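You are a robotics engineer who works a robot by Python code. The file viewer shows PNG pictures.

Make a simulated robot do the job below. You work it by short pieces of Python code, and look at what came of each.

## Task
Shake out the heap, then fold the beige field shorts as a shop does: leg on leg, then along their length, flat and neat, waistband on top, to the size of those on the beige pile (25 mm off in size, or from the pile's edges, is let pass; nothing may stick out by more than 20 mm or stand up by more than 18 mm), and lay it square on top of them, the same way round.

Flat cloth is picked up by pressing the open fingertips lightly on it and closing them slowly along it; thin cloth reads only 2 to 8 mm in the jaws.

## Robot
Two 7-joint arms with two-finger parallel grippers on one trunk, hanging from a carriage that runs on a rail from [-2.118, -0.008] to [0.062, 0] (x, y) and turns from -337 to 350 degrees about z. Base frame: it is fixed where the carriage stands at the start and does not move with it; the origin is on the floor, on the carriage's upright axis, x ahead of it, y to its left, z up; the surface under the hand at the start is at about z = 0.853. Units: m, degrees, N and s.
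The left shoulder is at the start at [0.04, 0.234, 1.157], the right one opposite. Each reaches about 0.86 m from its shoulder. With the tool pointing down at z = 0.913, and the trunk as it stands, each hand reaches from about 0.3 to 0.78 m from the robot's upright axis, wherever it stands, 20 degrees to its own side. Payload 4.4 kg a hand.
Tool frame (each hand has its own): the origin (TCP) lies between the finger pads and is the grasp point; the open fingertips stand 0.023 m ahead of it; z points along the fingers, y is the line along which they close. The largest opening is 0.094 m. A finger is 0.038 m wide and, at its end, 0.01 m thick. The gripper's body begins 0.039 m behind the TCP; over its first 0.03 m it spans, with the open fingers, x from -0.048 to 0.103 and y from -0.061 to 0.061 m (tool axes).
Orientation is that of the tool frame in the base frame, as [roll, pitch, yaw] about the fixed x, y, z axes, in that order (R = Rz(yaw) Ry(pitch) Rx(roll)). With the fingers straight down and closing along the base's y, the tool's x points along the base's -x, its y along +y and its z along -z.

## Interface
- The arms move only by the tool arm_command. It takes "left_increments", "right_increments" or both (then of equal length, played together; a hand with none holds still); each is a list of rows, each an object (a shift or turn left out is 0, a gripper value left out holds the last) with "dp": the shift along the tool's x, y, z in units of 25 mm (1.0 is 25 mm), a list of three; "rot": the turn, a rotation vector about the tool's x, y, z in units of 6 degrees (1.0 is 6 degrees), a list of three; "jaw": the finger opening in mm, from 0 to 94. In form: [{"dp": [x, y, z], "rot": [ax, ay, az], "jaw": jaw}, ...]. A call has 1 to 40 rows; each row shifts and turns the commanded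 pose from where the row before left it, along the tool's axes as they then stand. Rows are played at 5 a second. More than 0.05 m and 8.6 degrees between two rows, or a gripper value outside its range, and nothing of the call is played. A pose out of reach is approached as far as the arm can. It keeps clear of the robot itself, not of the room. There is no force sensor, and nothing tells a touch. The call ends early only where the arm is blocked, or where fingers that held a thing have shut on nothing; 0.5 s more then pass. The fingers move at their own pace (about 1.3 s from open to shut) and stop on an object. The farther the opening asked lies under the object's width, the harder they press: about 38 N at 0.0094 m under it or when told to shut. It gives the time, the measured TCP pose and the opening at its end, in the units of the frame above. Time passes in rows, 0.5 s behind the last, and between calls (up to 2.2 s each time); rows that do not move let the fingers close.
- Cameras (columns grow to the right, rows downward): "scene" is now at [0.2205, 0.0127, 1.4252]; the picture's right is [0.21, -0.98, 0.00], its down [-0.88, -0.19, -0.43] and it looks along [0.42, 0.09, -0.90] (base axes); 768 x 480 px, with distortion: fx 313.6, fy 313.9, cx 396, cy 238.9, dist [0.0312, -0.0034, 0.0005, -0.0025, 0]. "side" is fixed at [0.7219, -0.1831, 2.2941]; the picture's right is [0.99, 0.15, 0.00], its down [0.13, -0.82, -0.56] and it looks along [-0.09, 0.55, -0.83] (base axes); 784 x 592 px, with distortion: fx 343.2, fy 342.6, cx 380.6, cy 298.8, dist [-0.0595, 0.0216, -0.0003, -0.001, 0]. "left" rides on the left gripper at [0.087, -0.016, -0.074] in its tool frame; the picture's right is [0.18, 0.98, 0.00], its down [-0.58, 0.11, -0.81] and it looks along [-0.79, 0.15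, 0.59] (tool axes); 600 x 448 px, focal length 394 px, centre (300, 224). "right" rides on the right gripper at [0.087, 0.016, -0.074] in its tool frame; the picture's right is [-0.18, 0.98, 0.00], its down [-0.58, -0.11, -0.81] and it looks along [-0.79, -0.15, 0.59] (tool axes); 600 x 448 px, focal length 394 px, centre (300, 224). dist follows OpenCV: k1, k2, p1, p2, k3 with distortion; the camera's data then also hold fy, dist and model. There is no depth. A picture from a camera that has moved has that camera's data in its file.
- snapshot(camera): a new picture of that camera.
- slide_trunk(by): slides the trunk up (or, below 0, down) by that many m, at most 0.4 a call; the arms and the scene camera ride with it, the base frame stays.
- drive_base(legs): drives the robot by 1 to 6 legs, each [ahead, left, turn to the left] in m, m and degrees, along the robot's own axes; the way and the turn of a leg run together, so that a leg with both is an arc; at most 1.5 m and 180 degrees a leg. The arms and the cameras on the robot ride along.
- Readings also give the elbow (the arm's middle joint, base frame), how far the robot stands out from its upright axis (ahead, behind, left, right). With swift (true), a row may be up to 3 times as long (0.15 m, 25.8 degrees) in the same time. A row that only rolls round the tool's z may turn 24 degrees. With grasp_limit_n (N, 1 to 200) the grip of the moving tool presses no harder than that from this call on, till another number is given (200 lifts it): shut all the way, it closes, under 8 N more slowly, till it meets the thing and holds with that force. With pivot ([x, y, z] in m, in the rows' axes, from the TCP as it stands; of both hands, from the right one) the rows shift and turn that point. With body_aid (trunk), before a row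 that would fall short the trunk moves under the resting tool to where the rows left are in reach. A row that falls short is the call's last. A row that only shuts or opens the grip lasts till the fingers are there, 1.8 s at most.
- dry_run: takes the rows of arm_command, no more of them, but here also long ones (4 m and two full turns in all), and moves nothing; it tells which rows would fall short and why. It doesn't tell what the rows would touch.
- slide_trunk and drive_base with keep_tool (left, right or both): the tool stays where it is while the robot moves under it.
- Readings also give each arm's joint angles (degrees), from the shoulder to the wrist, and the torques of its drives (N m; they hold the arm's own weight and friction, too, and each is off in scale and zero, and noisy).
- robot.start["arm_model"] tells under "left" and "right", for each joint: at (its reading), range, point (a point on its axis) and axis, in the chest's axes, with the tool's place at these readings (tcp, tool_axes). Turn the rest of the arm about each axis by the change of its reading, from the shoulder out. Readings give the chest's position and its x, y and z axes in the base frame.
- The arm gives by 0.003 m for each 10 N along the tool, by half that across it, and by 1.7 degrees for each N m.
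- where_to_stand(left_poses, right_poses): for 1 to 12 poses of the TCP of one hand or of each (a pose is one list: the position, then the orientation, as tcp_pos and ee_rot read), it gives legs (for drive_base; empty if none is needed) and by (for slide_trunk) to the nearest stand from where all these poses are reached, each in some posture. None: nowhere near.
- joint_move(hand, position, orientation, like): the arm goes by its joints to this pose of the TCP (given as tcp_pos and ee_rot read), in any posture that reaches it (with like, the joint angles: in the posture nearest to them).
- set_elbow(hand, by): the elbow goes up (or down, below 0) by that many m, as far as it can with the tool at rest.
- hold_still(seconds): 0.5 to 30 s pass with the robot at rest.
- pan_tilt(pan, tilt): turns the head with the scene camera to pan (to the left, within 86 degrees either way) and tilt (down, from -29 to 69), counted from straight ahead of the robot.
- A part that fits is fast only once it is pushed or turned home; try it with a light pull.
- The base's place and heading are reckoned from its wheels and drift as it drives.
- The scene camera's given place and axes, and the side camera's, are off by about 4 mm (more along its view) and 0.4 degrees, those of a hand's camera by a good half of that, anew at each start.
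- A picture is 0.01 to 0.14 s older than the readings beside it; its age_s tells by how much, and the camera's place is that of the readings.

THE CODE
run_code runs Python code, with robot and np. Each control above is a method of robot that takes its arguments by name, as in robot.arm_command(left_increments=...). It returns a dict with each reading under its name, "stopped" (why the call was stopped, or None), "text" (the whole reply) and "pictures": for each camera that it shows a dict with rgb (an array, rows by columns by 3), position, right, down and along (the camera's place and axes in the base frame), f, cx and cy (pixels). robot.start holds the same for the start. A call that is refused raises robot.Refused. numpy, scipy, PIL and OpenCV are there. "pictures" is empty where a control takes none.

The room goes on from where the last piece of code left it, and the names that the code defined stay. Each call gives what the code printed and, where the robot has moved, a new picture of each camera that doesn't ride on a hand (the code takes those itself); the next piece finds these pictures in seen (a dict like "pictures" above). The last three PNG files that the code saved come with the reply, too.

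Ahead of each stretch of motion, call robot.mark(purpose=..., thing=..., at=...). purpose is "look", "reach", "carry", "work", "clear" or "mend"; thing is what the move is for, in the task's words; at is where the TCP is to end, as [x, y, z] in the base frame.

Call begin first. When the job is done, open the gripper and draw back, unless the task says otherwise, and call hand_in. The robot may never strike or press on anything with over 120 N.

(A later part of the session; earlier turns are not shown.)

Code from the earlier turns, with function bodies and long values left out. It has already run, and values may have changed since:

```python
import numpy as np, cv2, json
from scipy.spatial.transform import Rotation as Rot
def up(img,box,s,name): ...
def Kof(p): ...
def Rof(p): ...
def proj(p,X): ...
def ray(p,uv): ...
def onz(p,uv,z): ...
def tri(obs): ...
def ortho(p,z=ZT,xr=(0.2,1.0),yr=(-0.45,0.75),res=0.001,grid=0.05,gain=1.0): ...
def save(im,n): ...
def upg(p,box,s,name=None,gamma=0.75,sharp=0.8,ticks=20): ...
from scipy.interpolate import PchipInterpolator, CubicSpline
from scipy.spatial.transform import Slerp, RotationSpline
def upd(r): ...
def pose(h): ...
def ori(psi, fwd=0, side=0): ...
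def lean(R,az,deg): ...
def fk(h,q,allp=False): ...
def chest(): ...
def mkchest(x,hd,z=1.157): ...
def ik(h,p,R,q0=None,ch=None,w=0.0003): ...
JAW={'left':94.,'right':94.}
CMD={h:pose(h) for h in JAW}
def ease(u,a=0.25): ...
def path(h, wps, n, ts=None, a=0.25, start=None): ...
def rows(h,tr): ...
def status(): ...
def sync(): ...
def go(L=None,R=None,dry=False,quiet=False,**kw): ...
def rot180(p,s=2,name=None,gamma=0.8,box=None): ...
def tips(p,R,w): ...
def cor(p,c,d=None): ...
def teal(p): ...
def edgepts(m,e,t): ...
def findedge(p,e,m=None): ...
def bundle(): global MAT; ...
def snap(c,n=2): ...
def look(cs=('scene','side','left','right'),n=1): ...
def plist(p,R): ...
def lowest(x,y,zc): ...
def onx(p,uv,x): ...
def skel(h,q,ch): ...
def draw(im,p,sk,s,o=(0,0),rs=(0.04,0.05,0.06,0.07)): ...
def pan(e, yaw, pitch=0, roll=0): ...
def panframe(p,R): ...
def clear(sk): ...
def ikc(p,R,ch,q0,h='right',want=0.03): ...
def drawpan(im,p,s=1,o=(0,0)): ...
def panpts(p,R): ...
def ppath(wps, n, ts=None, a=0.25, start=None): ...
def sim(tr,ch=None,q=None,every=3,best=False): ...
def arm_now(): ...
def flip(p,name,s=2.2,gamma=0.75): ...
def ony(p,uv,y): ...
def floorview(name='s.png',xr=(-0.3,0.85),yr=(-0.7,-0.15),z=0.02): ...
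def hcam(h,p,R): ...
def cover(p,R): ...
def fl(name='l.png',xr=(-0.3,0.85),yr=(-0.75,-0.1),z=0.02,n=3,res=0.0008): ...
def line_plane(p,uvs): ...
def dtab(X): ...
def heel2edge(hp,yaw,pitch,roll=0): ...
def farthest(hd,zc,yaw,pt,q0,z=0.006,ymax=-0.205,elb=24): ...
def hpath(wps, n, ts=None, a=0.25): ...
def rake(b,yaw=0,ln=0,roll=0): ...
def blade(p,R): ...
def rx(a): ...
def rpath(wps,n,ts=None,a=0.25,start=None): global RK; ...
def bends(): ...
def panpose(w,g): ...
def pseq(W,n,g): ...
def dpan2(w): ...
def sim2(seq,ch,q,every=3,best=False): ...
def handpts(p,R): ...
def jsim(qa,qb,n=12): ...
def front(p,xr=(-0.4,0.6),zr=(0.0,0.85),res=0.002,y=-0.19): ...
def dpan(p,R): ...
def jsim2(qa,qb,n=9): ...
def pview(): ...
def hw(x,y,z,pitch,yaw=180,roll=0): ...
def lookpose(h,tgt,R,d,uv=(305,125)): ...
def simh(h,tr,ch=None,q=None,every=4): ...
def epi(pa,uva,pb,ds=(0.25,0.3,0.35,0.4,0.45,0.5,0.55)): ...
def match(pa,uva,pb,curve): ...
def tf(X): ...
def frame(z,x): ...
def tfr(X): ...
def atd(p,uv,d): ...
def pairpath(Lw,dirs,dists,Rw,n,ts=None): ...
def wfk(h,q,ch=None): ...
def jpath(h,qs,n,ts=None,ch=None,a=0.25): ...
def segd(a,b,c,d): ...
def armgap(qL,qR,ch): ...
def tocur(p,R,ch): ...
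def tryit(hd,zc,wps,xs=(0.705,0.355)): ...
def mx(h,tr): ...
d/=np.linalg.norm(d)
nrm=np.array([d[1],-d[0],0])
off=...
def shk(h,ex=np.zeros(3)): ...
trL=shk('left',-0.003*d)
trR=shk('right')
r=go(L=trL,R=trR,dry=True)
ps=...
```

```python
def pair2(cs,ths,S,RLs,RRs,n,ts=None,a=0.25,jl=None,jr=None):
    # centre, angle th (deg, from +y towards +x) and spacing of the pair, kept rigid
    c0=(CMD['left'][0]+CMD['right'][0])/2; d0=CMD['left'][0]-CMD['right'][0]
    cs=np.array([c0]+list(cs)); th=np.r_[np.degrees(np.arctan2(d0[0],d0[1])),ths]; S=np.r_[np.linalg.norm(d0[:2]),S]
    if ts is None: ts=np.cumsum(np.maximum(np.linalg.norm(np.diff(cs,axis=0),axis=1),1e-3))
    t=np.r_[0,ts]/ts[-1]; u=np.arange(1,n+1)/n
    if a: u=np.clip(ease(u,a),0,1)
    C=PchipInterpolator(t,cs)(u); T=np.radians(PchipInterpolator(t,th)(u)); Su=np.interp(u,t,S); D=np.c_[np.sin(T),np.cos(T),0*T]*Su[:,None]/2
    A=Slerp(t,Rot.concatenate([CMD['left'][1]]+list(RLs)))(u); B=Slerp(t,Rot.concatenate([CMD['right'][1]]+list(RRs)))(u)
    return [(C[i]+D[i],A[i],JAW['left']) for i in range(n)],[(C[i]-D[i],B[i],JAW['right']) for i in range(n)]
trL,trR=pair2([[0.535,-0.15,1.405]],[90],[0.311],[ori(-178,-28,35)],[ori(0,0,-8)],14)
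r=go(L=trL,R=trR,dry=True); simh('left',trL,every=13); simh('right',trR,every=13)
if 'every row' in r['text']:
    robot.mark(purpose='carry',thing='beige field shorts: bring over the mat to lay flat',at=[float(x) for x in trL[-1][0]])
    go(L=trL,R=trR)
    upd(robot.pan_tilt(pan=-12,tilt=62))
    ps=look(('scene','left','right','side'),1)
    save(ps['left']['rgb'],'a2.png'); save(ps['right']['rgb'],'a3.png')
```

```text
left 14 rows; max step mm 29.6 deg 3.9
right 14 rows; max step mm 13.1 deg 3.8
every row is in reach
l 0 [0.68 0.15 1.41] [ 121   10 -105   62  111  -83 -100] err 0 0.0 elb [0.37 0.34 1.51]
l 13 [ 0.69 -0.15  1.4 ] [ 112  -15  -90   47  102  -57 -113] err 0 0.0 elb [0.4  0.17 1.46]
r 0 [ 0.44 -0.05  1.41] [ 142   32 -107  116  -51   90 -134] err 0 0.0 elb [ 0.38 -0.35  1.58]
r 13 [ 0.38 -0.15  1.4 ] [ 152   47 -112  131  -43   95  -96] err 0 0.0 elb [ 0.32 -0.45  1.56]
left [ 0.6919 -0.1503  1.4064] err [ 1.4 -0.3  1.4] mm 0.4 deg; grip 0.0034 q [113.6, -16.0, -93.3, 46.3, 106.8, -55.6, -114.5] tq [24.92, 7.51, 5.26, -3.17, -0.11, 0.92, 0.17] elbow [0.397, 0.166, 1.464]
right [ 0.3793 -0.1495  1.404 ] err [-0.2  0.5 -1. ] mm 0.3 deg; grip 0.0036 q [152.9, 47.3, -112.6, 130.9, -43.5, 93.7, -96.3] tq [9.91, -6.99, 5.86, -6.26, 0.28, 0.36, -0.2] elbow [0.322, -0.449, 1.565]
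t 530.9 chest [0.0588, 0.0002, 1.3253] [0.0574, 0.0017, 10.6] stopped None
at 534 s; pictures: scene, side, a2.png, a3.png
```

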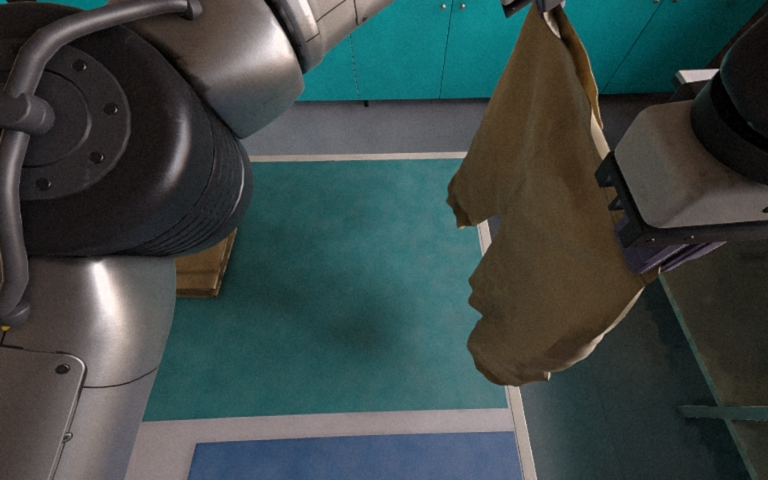

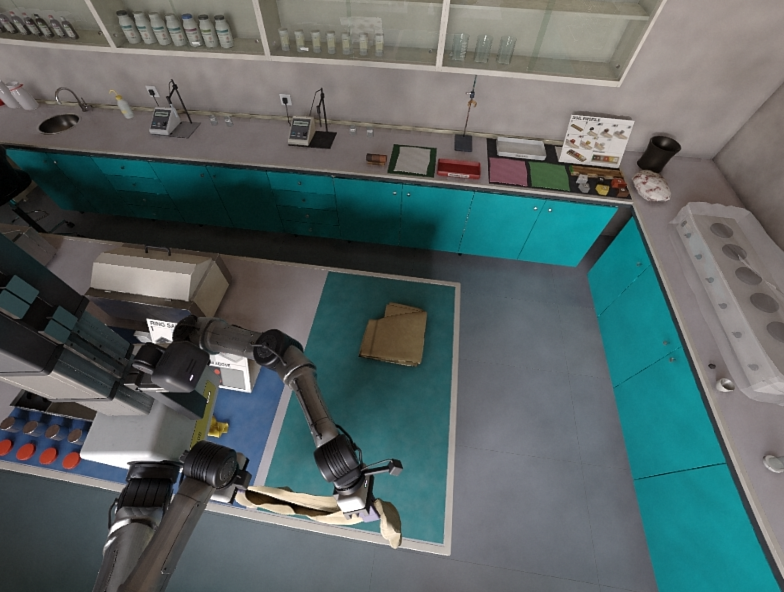

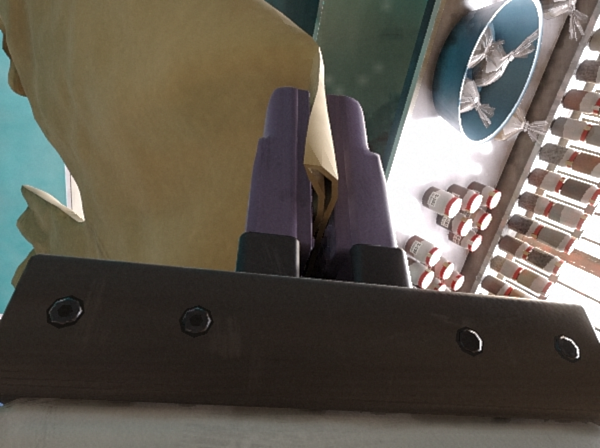

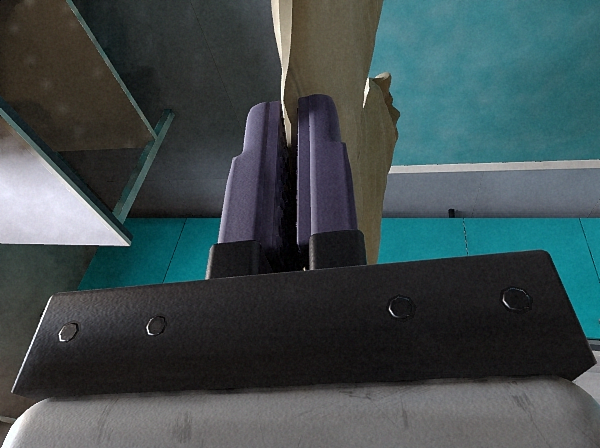

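```python
print(tri([(ps['scene'],(460,228)),(ps['right'],(388,73))]))
print(tri([(ps['scene'],(460,228)),(ps['left'],(22,187))]))
for uv in [(460,228),(470,282),(468,303),(468,345),(503,385)]:
    print(uv,[onz(ps['scene'],uv,z).round(3) for z in (0.92,0.95,0.98)])
W=[(-0.06,1.245,-24,30,0,-6,-176),(0.03,1.155,-20,25,0,-6,-175),(0.12,1.065,-15,22,0,-6,-172),(0.21,0.975,-12,20,0,-5,-170),(0.275,0.915,-9,17,0,-3,-167),(0.32,0.888,-7,14,0,0,-165)]
def laytr(dz=0):
    return pair2([[0.537,w[0],w[1]+dz] for w in W],[90,90,89,88,87,86],[0.312]*6,[ori(w[6],w[2],w[3]) for w in W],[ori(0,w[4],w[5]) for w in W],24,a=0.15)
trL,trR=laytr(0.08)
r=go(L=trL,R=trR,dry=True)
```

```text
(array([ 0.6469817 , -0.13064743,  0.95010947]), [array([ 0.3, -0.7]), array([ 0.5, -1.2])])
(array([ 0.57086031, -0.10844587,  1.08054083]), [array([5.7, 0.1]), array([-14.6,  -1.4])])
(460, 228) [array([[ 0.662, -0.137,  0.92 ]]), array([[ 0.645, -0.13 ,  0.95 ]]), array([[ 0.628, -0.122,  0.98 ]])]
(470, 282) [array([[ 0.521, -0.143,  0.92 ]]), array([[ 0.511, -0.135,  0.95 ]]), array([[ 0.5  , -0.128,  0.98 ]])]
(468, 303) [array([[ 0.473, -0.132,  0.92 ]]), array([[ 0.465, -0.125,  0.95 ]]), array([[ 0.456, -0.118,  0.98 ]])]
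(468, 345) [array([[ 0.386, -0.121,  0.92 ]]), array([[ 0.381, -0.114,  0.95 ]]), array([[ 0.376, -0.107,  0.98 ]])]
(503, 385) [array([[ 0.311, -0.178,  0.92 ]]), array([[ 0.31 , -0.169,  0.95 ]]), array([[ 0.308, -0.16 ,  0.98 ]])]
left 24 rows; max step mm 32.4 deg 1.8
right 24 rows; max step mm 31.5 deg 1.3
every row is in reach
at 536 s; pictures: scene, side
```

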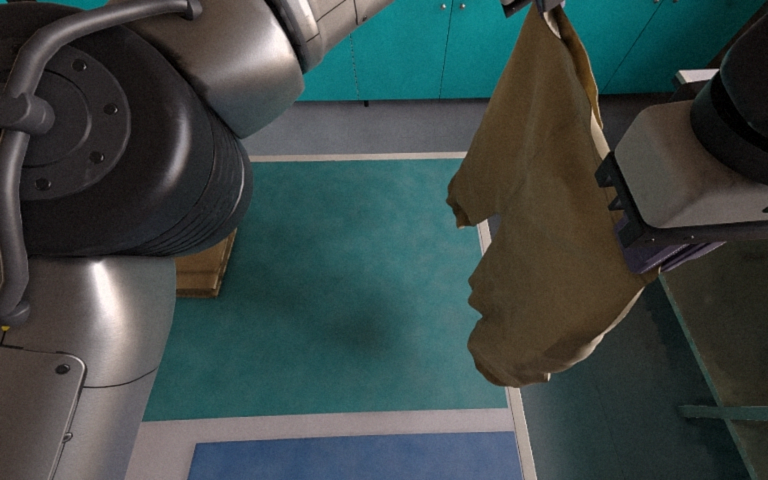

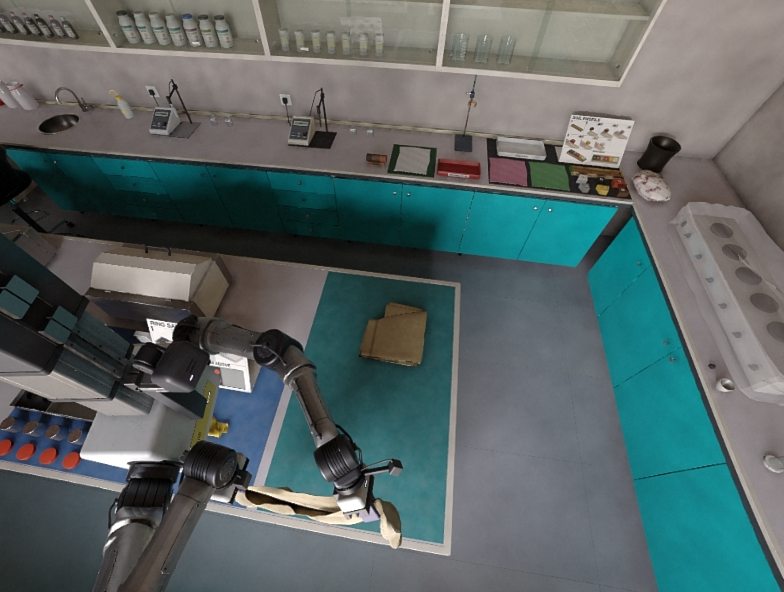

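```python
robot.mark(purpose='work',thing='beige field shorts: lay flat on the mat',at=[0.693,0.33,0.888])
cl,cr=CMD['left'],CMD['right']
upd(robot.slide_trunk(by=-0.095)); sync(); status()
W=[(-0.05,1.255,-24,30,0,-6,-176),(0.05,1.17,-20,25,0,-6,-175),(0.14,1.085,-15,22,0,-6,-172),(0.225,0.995,-12,20,0,-5,-170),(0.285,0.925,-9,17,0,-3,-167),(0.32,0.888,-7,14,0,0,-165)]
trL,trR=laytr(0)
r=go(L=trL,R=trR,dry=True)
if 'every row' in r['text']:
    go(L=trL,R=trR)
    ps=look(('scene','left','right','side'),2)
    upg(ps['side'],(240,350,460,550),5,'a1.png',gamma=1.2)
```

```text
left [ 0.6927 -0.1498  1.3115] err [0. 0. 0.] mm 0.0 deg; grip 0.0034 q [113.8, -16.0, -94.1, 46.2, 107.7, -55.2, -114.7] tq [23.91, 7.18, 5.39, -2.8, -0.25, 0.94, 0.08] elbow [0.397, 0.166, 1.371]
right [ 0.3797 -0.1494  1.3094] err [0. 0. 0.] mm 0.0 deg; grip 0.0036 q [153.2, 47.2, -112.9, 130.9, -43.5, 93.5, -96.5] tq [9.86, -6.69, 5.82, -5.87, 0.1, 0.24, -0.13] elbow [0.321, -0.449, 1.471]
t 537.6 chest [0.059, 0.0003, 1.2307] [0.0574, 0.0017, 10.6] stopped None
left 24 rows; max step mm 31.8 deg 1.8
right 24 rows; max step mm 31.4 deg 1.3
every row is in reach
left [0.6951 0.3291 0.8874] err [ 2.5 -1.8 -0.6] mm 0.9 deg; grip 0.0035 q [81.4, 25.5, -109.0, 55.3, 106.6, -52.8, -150.3] tq [26.32, 2.69, 5.06, -1.09, -0.03, 0.12, 0.26] elbow [0.37, 0.433, 1.167]
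right [0.381  0.3089 0.8884] err [-0.4 -0.2  0.4] mm 0.4 deg; grip 0.0038 q [80.2, -22.8, -111.6, 69.5, -92.2, 70.4, -75.1] tq [16.18, -3.73, 7.58, 1.44, -0.06, 0.01, -0.11] elbow [0.431, 0.006, 1.162]
t 543.3 chest [0.0591, 0.0002, 1.23] [0.0574, 0.0017, 10.6] stopped None
at 543 s; pictures: scene, side, a1.png
```

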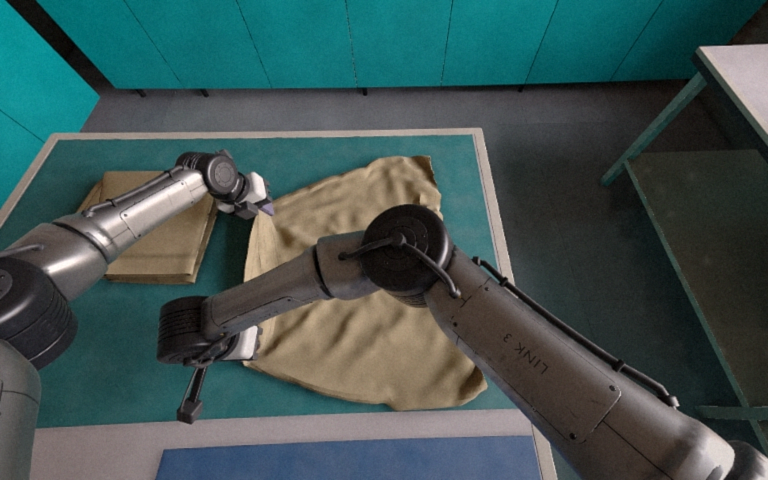

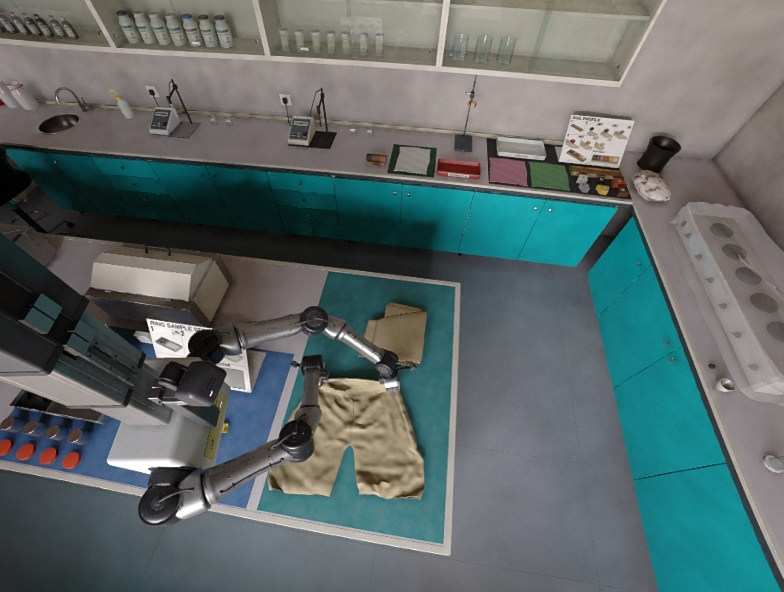

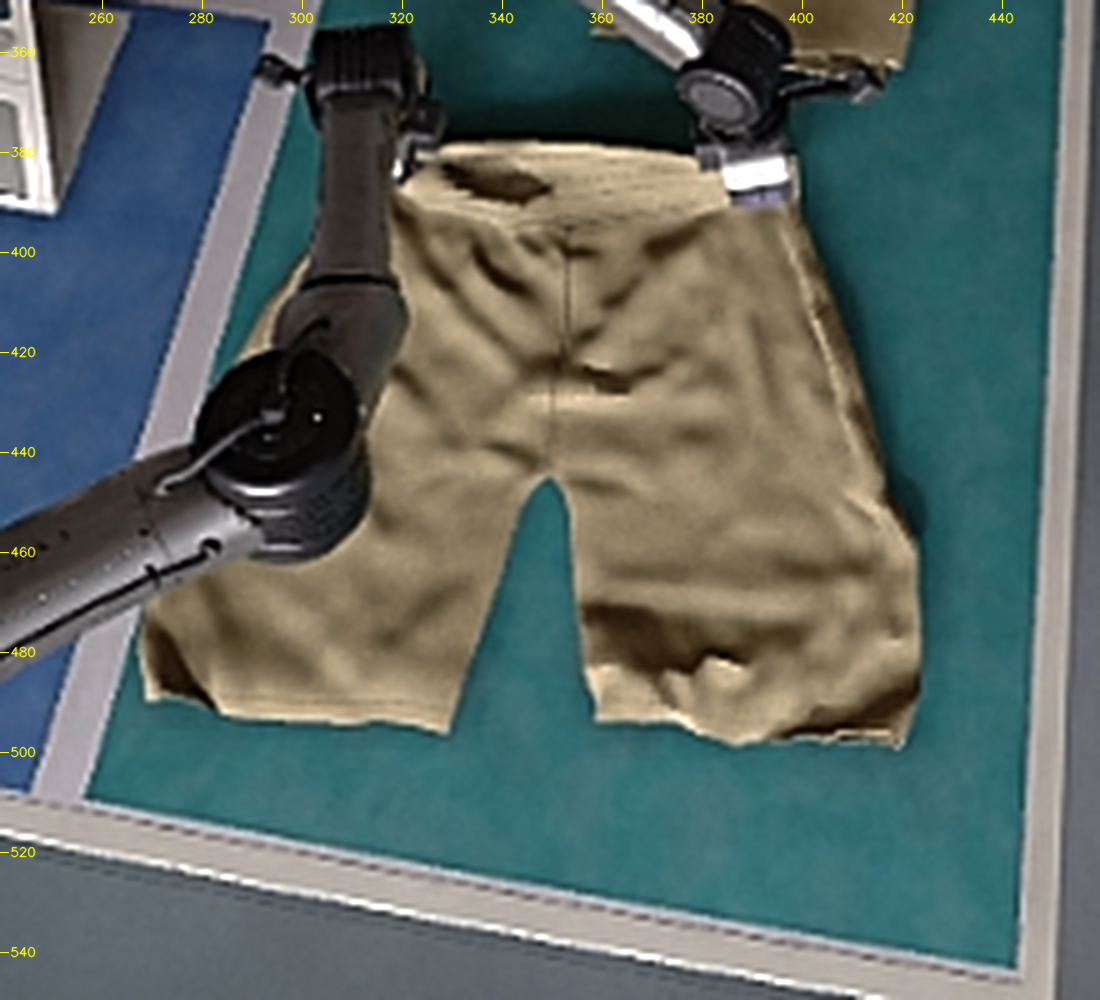

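```python
ps=look(('scene','left','right','side'),8)
a=ortho(ps['side'],0.858,(0.2,0.95),(-0.25,0.5),0.0008); save(a,'a1.png')
upg(ps['scene'],(340,140,480,250),8,'a2.png',gamma=1.0)
save(np.hstack([ps['left']['rgb'],ps['right']['rgb']]),'a3.png')
```

```text
at 543 s; pictures: a1.png, a2.png, a3.png
```

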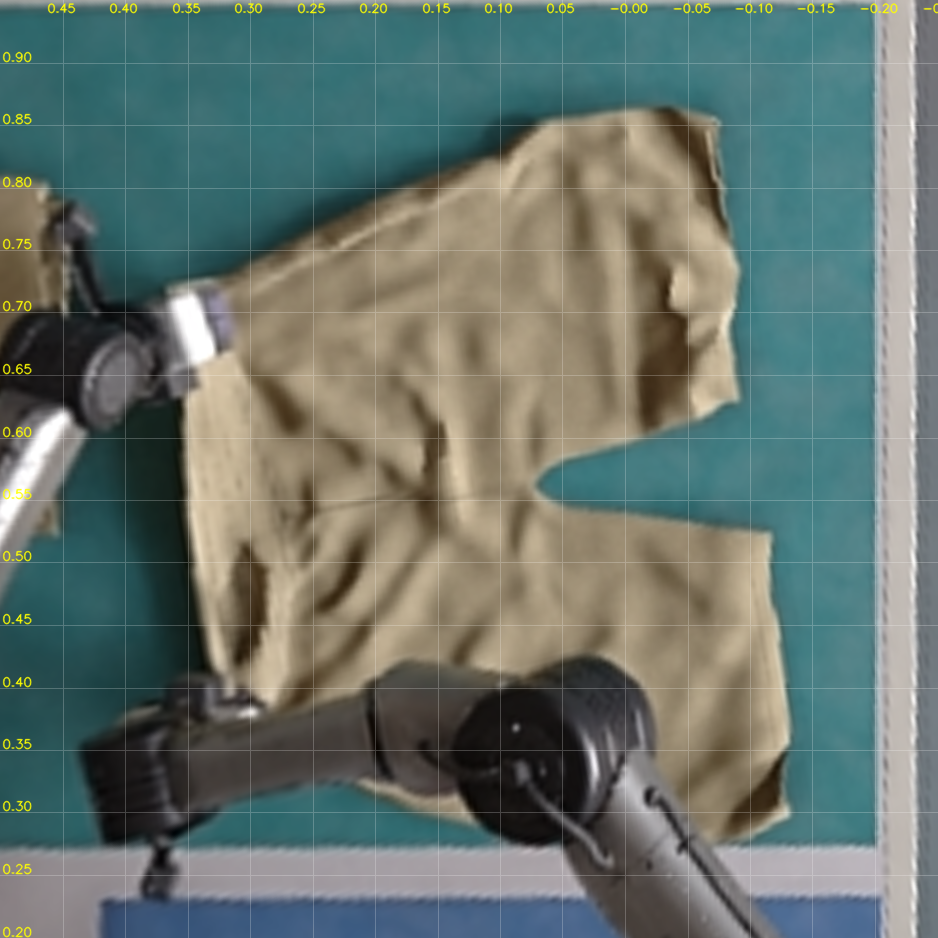

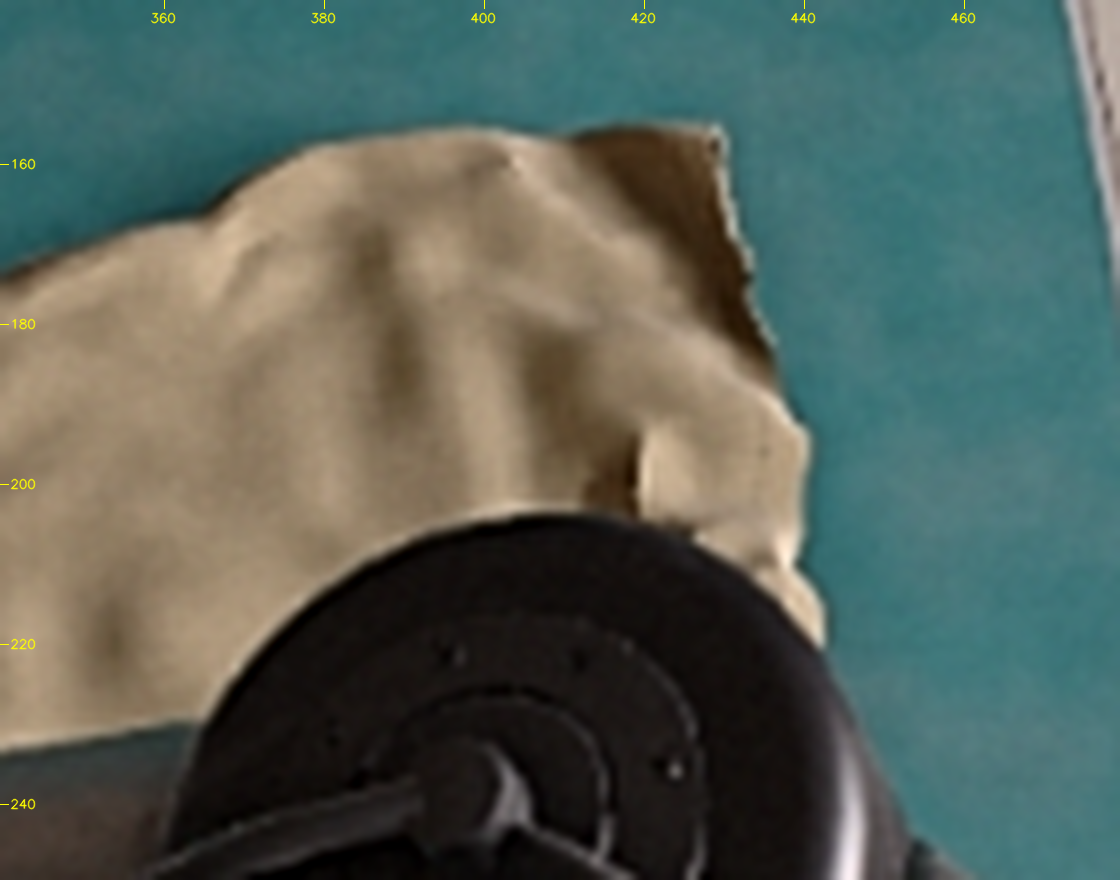

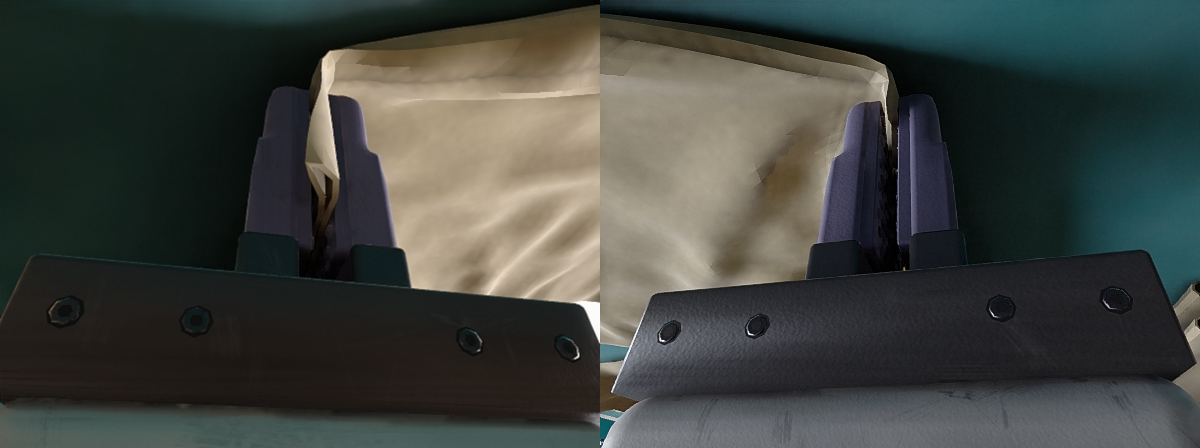

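```python
p0=CMD['right'][0]
trR=path('right',[(p0+[0,0.002,0.004],ori(0,0,4),34),(p0+[0.004,0.022,0.035],ori(-3,0,16),46),(p0+[0.03,0.0,0.11],ori(-15,0,14),50),([0.60,0.06,1.07],ori(-95,-12,8),56),([0.79,-0.085,1.01],ori(-172,-36,-8),60)],36,ts=[3,6,10,22,36],a=0.1)
r=go(R=trR,dry=True); simh('right',trR,every=5)
print(ori(-172,-36,-8).as_matrix().round(2), ori(0,0,16).as_matrix().round(2))
```

```text
right 36 rows; max step mm 35.5 deg 7.3
every row is in reach
r 0 [0.38 0.31 0.89] [  74  -21 -105   70 -101   76  -75] err 0 0.0 elb [ 0.43 -0.    1.13]
r 5 [0.38 0.32 0.91] [  82  -20 -110   75  -97   61  -69] err 0 0.0 elb [ 0.45 -0.01  1.17]
r 10 [0.41 0.31 1.  ] [  89  -13 -101   84  -98   68  -53] err 0 0.0 elb [ 0.47 -0.04  1.22]
r 15 [0.49 0.2  1.05] [  95    5 -100   98  -96   68  -22] err 0 0.0 elb [ 0.51 -0.16  1.26]
r 20 [0.59 0.07 1.07] [  99   24 -103  100  -91   68   -2] err 0 0.0 elb [ 0.51 -0.28  1.28]
r 25 [ 0.67 -0.    1.06] [  98   34 -105   97  -98   59   19] err 0 0.0 elb [ 0.49 -0.34  1.27]
r 30 [ 0.74 -0.06  1.04] [  93   38 -104   89 -109   52   44] err 0 0.0 elb [ 0.49 -0.37  1.24]
r 35 [ 0.79 -0.09  1.01] [  88   36 -101   81 -117   50   63] err 0 0.0 elb [ 0.49 -0.36  1.21]
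[[ 0.81  0.14  0.57]
 [ 0.03 -0.98  0.19]
 [ 0.58 -0.14 -0.8 ]] [[-1.    0.    0.  ]
 [ 0.    0.96  0.28]
 [ 0.    0.28 -0.96]]
at 543 s; pictures: scene, side
```

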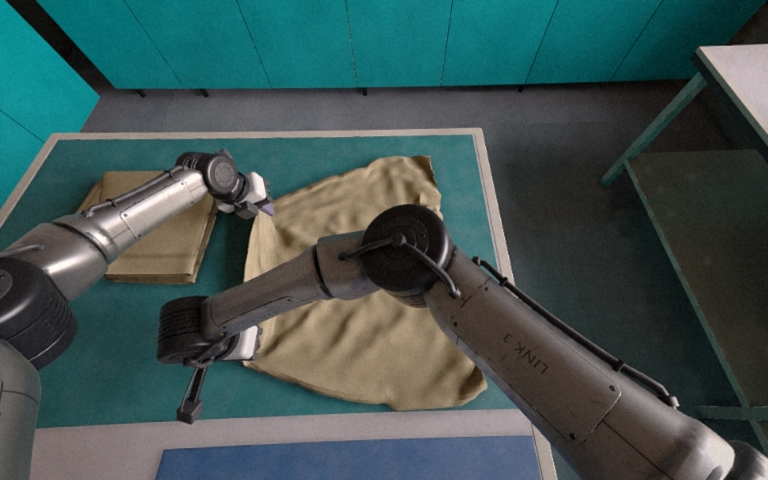

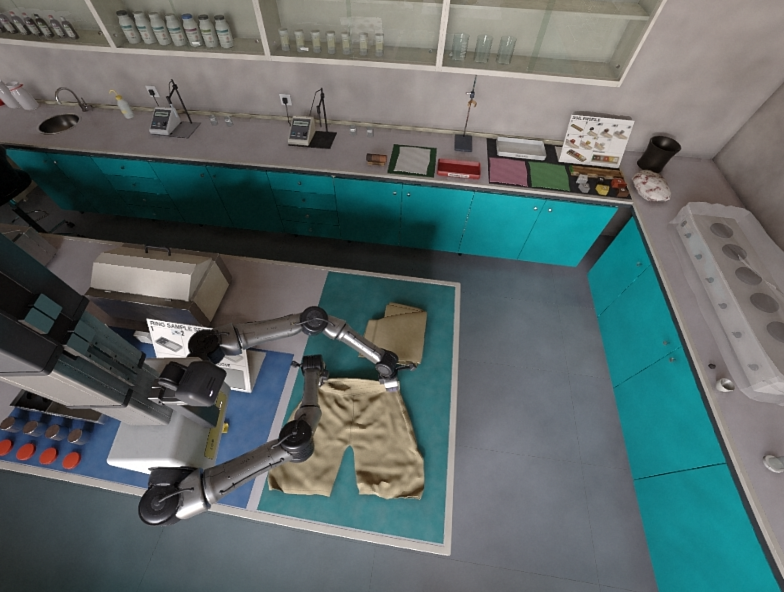

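```python
robot.mark(purpose='clear',thing='beige field shorts: let go of the near waist corner',at=[0.41,0.31,1.0])
tr1=path('right',[(p0+[0,0.002,0.004],ori(0,0,4),34),(p0+[0.004,0.022,0.03],ori(-3,0,16),46),(p0+[0.02,0.01,0.10],ori(-10,0,14),50)],10,ts=[3.5,7,10],a=0.1)
go(R=tr1)
ps=look(('scene','left','right','side'),4)
a=ortho(ps['side'],0.858,(0.2,0.95),(-0.25,0.5),0.0008); save(a,'a1.png')
save(np.hstack([ps['left']['rgb'],ps['right']['rgb']]),'a3.png')
```

```text
left [0.695  0.3292 0.8875] err [ 2.4 -1.7 -0.5] mm 0.9 deg; grip 0.0035 q [81.4, 25.5, -109.1, 55.4, 106.6, -52.8, -150.2] tq [26.15, 2.57, 5.57, -0.83, 0.01, -0.01, 0.14] elbow [0.37, 0.433, 1.167]
right [0.4009 0.3187 0.9875] err [-0.5 -0.4 -0.5] mm 0.1 deg; grip 0.0496 q [89.0, -15.5, -103.1, 82.3, -96.6, 64.9, -59.2] tq [16.7, -1.4, 8.45, 0.2, -0.26, -0.02, -0.18] elbow [0.464, -0.031, 1.217]
t 546.3 chest [0.059, 0.0002, 1.2299] [0.0574, 0.0017, 10.6] stopped None
at 546 s; pictures: scene, side, a1.png, a3.png
```

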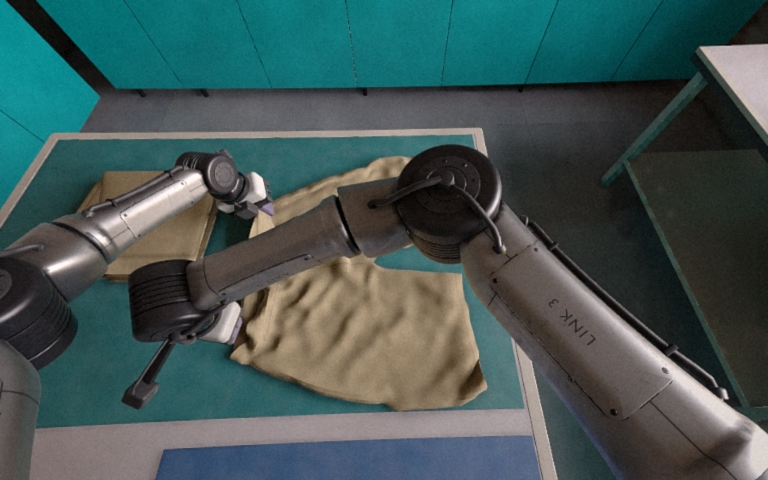

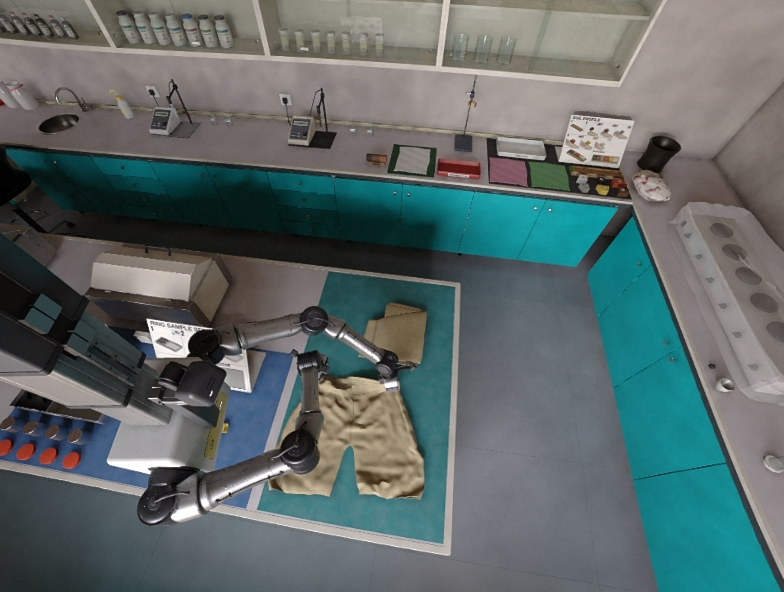

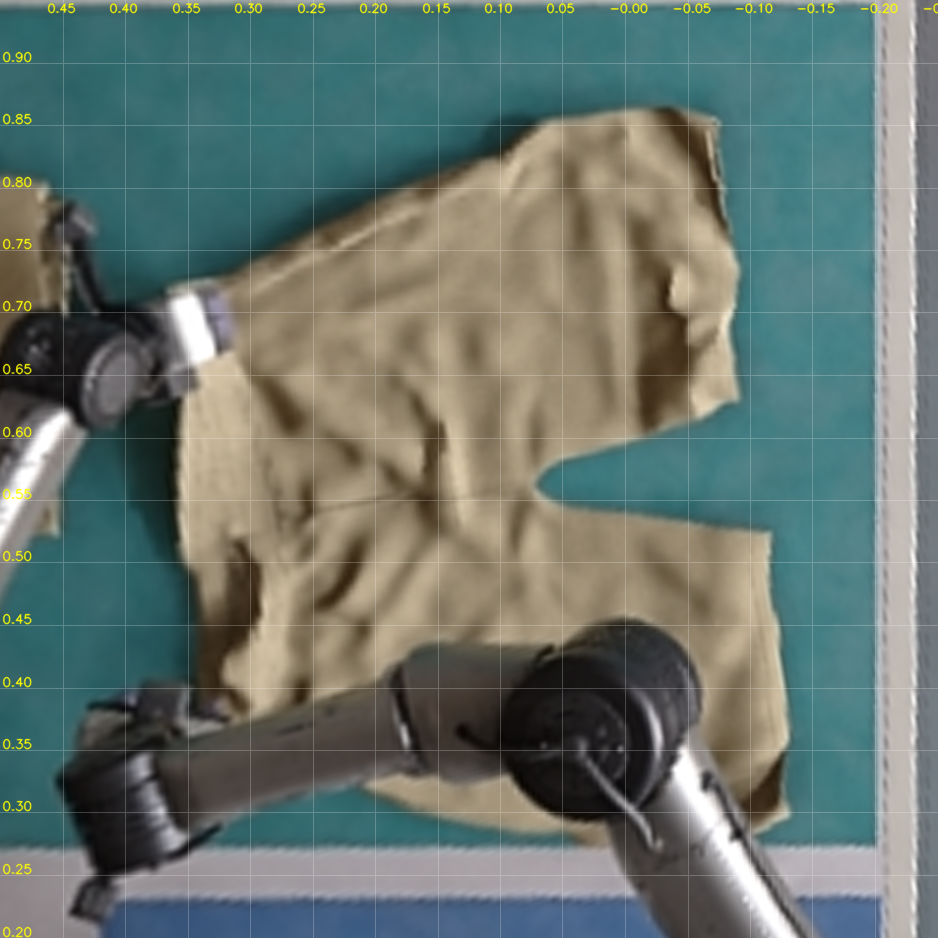

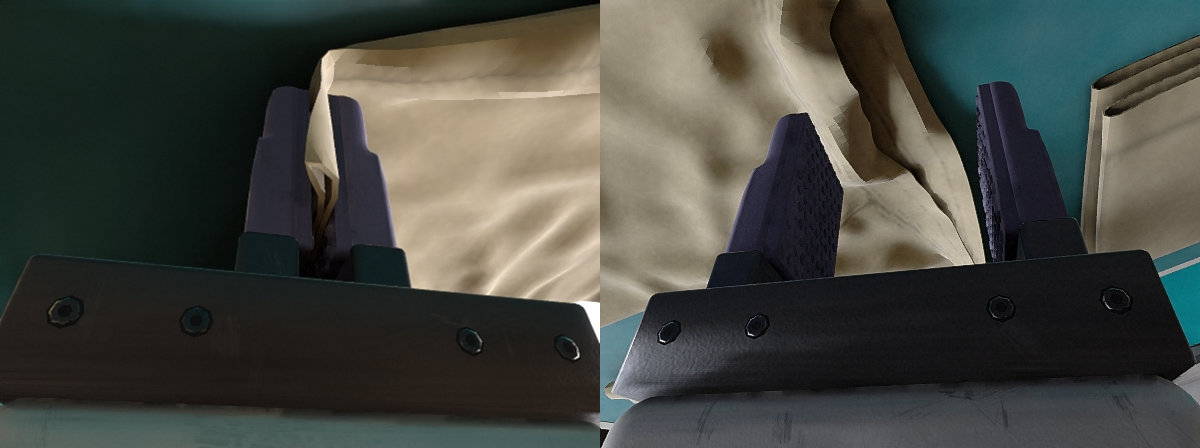

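```python
robot.mark(purpose='reach',thing='beige field shorts: far hem corner',at=[0.79,-0.085,1.01])
trR=path('right',[([0.58,0.08,1.06],ori(-92,-12,8),56),([0.79,-0.085,1.01],ori(-172,-36,-8),60)],26,a=0.15)
print(mx('right',trR))
go(R=trR)
ps=look(('scene','left','right','side'),6)
a=ortho(ps['scene'],0.858,(0.2,0.95),(-0.25,0.5),0.0008); save(a,'a1.png')
a=ortho(ps['side'],0.858,(0.2,0.95),(-0.25,0.5),0.0008); save(a,'a2.png')
upg(ps['right'],(0,0,600,300),2,'a3.png',gamma=1.0)
```

```text
(np.float64(30.74154823622171), np.float64(7.4570252672615265))
left [0.695  0.3293 0.8875] err [ 2.4 -1.6 -0.5] mm 0.9 deg; grip 0.0034 q [81.3, 25.5, -109.1, 55.3, 106.6, -52.8, -150.2] tq [25.83, 2.07, 5.88, -1.04, 0.11, 0.02, 0.09] elbow [0.37, 0.433, 1.168]
right [ 0.7896 -0.0854  1.0083] err [-0.4 -0.4 -1.7] mm 0.3 deg; grip 0.0585 q [83.3, 36.9, -94.2, 80.7, -119.9, 53.2, 60.1] tq [20.55, 0.0, 8.51, 1.62, -0.49, -0.08, -0.19] elbow [0.488, -0.361, 1.191]
t 552.3 chest [0.059, 0.0002, 1.2305] [0.0574, 0.0017, 10.6] stopped None
at 552 s; pictures: scene, side, a1.png, a2.png, a3.png
```

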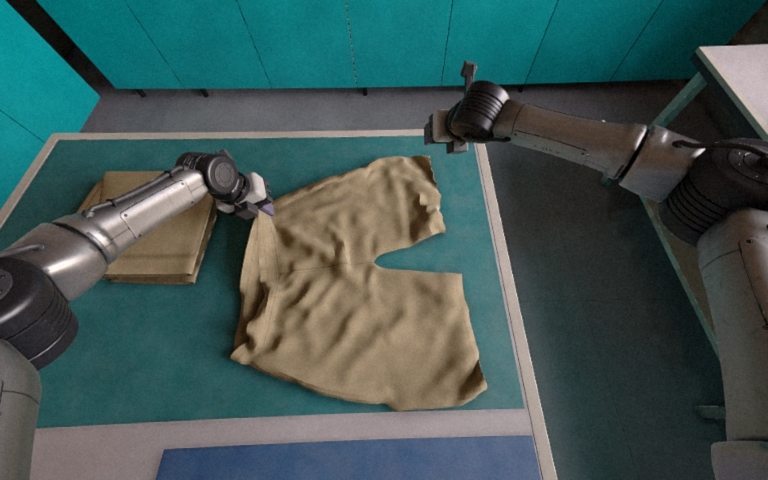

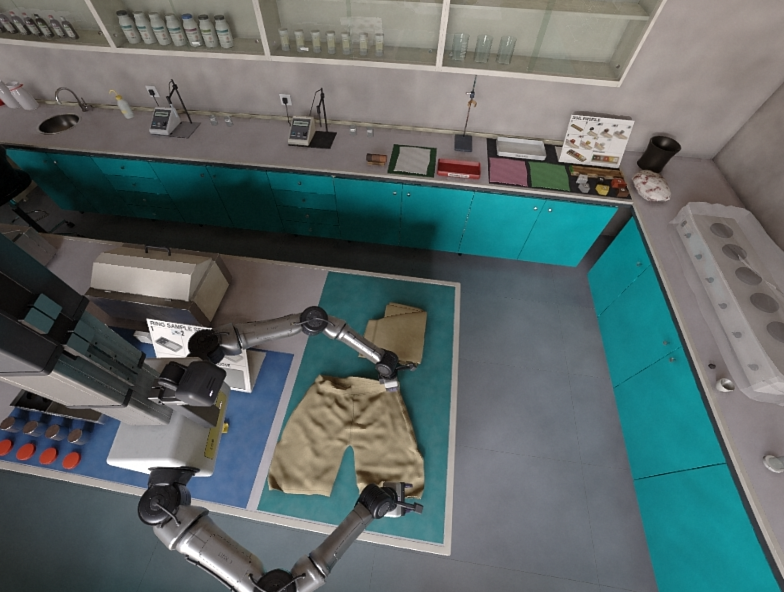

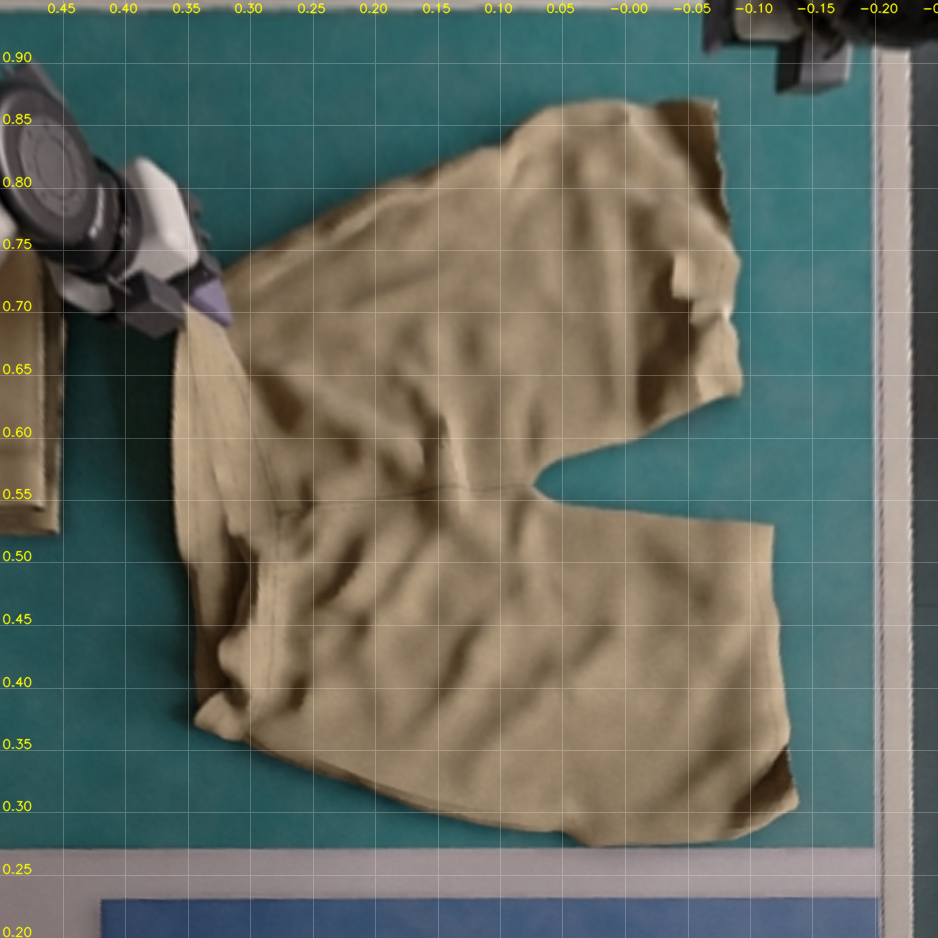

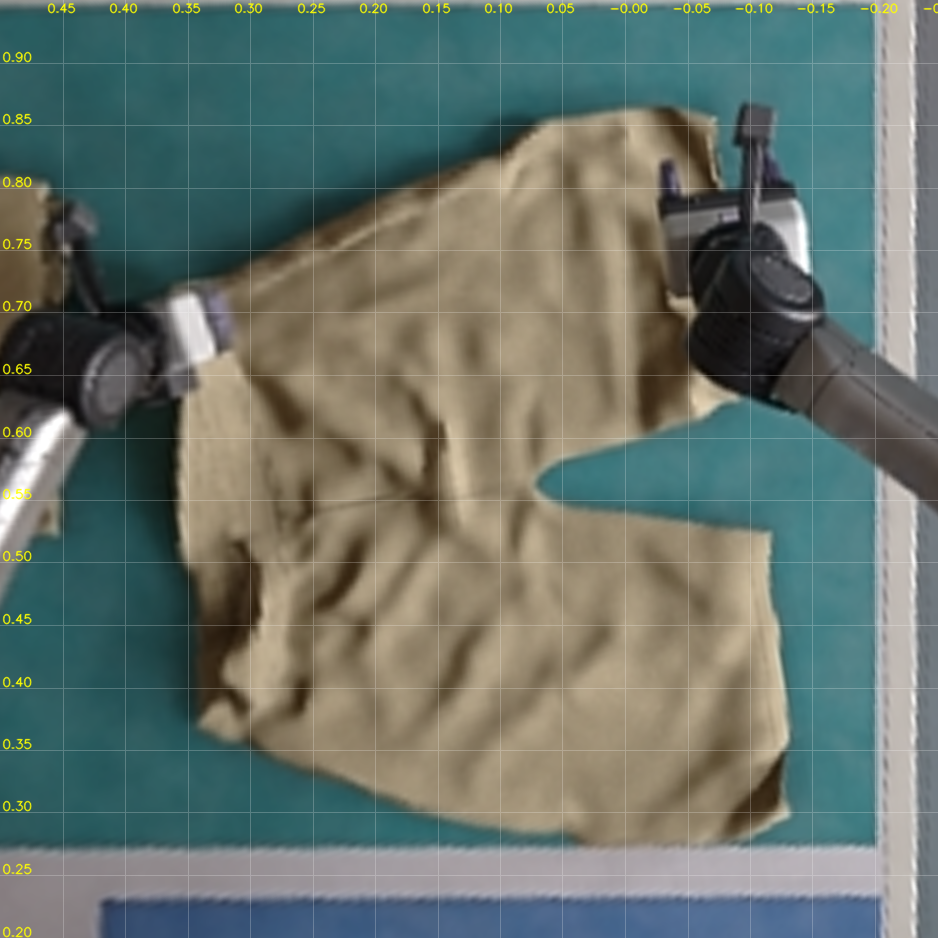

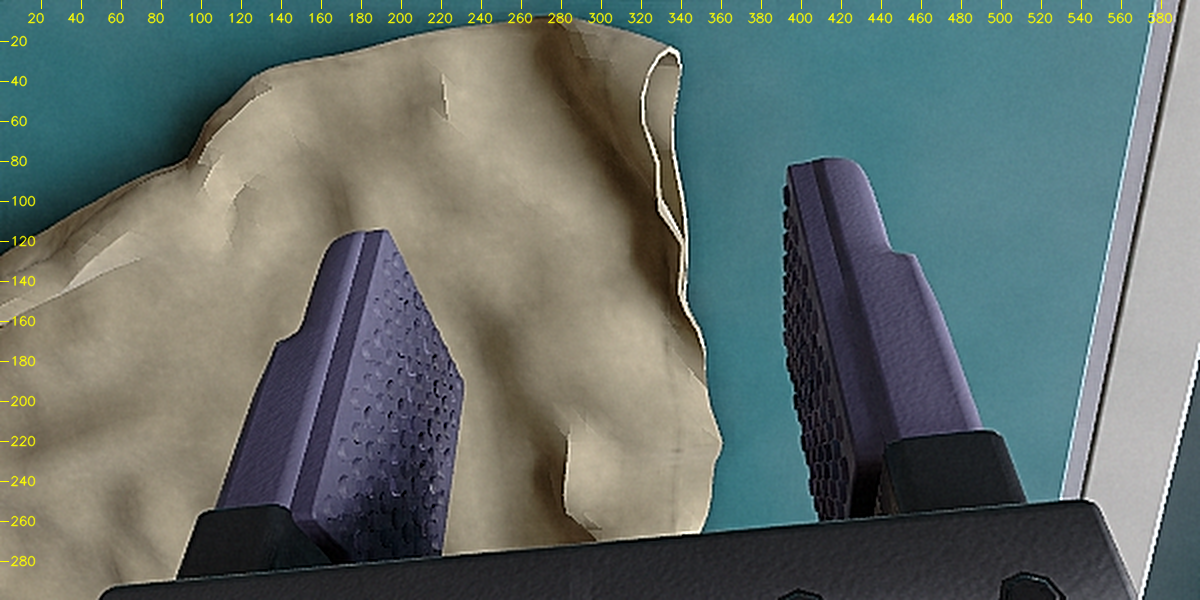

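```python
F0=ps
upg(ps['scene'],(220,240,330,390),7,'a1.png',gamma=1.0)
upg(ps['side'],(305,365,375,425),14,'a2.png',gamma=1.2)
upg(ps['scene'],(370,145,460,245),10,'a3.png',gamma=1.0)
for nm,obs in [('far hem corner',[('scene',(429.5,155.5)),('right',(336,24))]),
               ('far hem bump a',[('scene',(419.5,193)),('right',(284,216))]),
               ('far hem bump b',[('scene',(419.5,205)),('right',(283,255))]),
               ('hem pt',[('scene',(441,194)),('right',(360,221))])]:
    print(nm,tri([(ps[c],uv) for c,uv in obs]))
```

```text
far hem corner (array([ 0.85279884, -0.07209655,  0.87488737]), [array([0.5, 0.2]), array([-2.3, -1. ])])
far hem bump a (array([ 0.73695602, -0.03848367,  0.87150111]), [array([0.1, 0.1]), array([-0.5, -0.2])])
far hem bump b (array([ 0.70538829, -0.0361704 ,  0.86667731]), [array([-0.2, -0.1]), array([0.6, 0.2])])
hem pt (array([ 0.73540775, -0.09058062,  0.86812781]), [array([-0.3, -0.1]), array([1. , 0.3])])
at 552 s; pictures: a1.png, a2.png, a3.png
```

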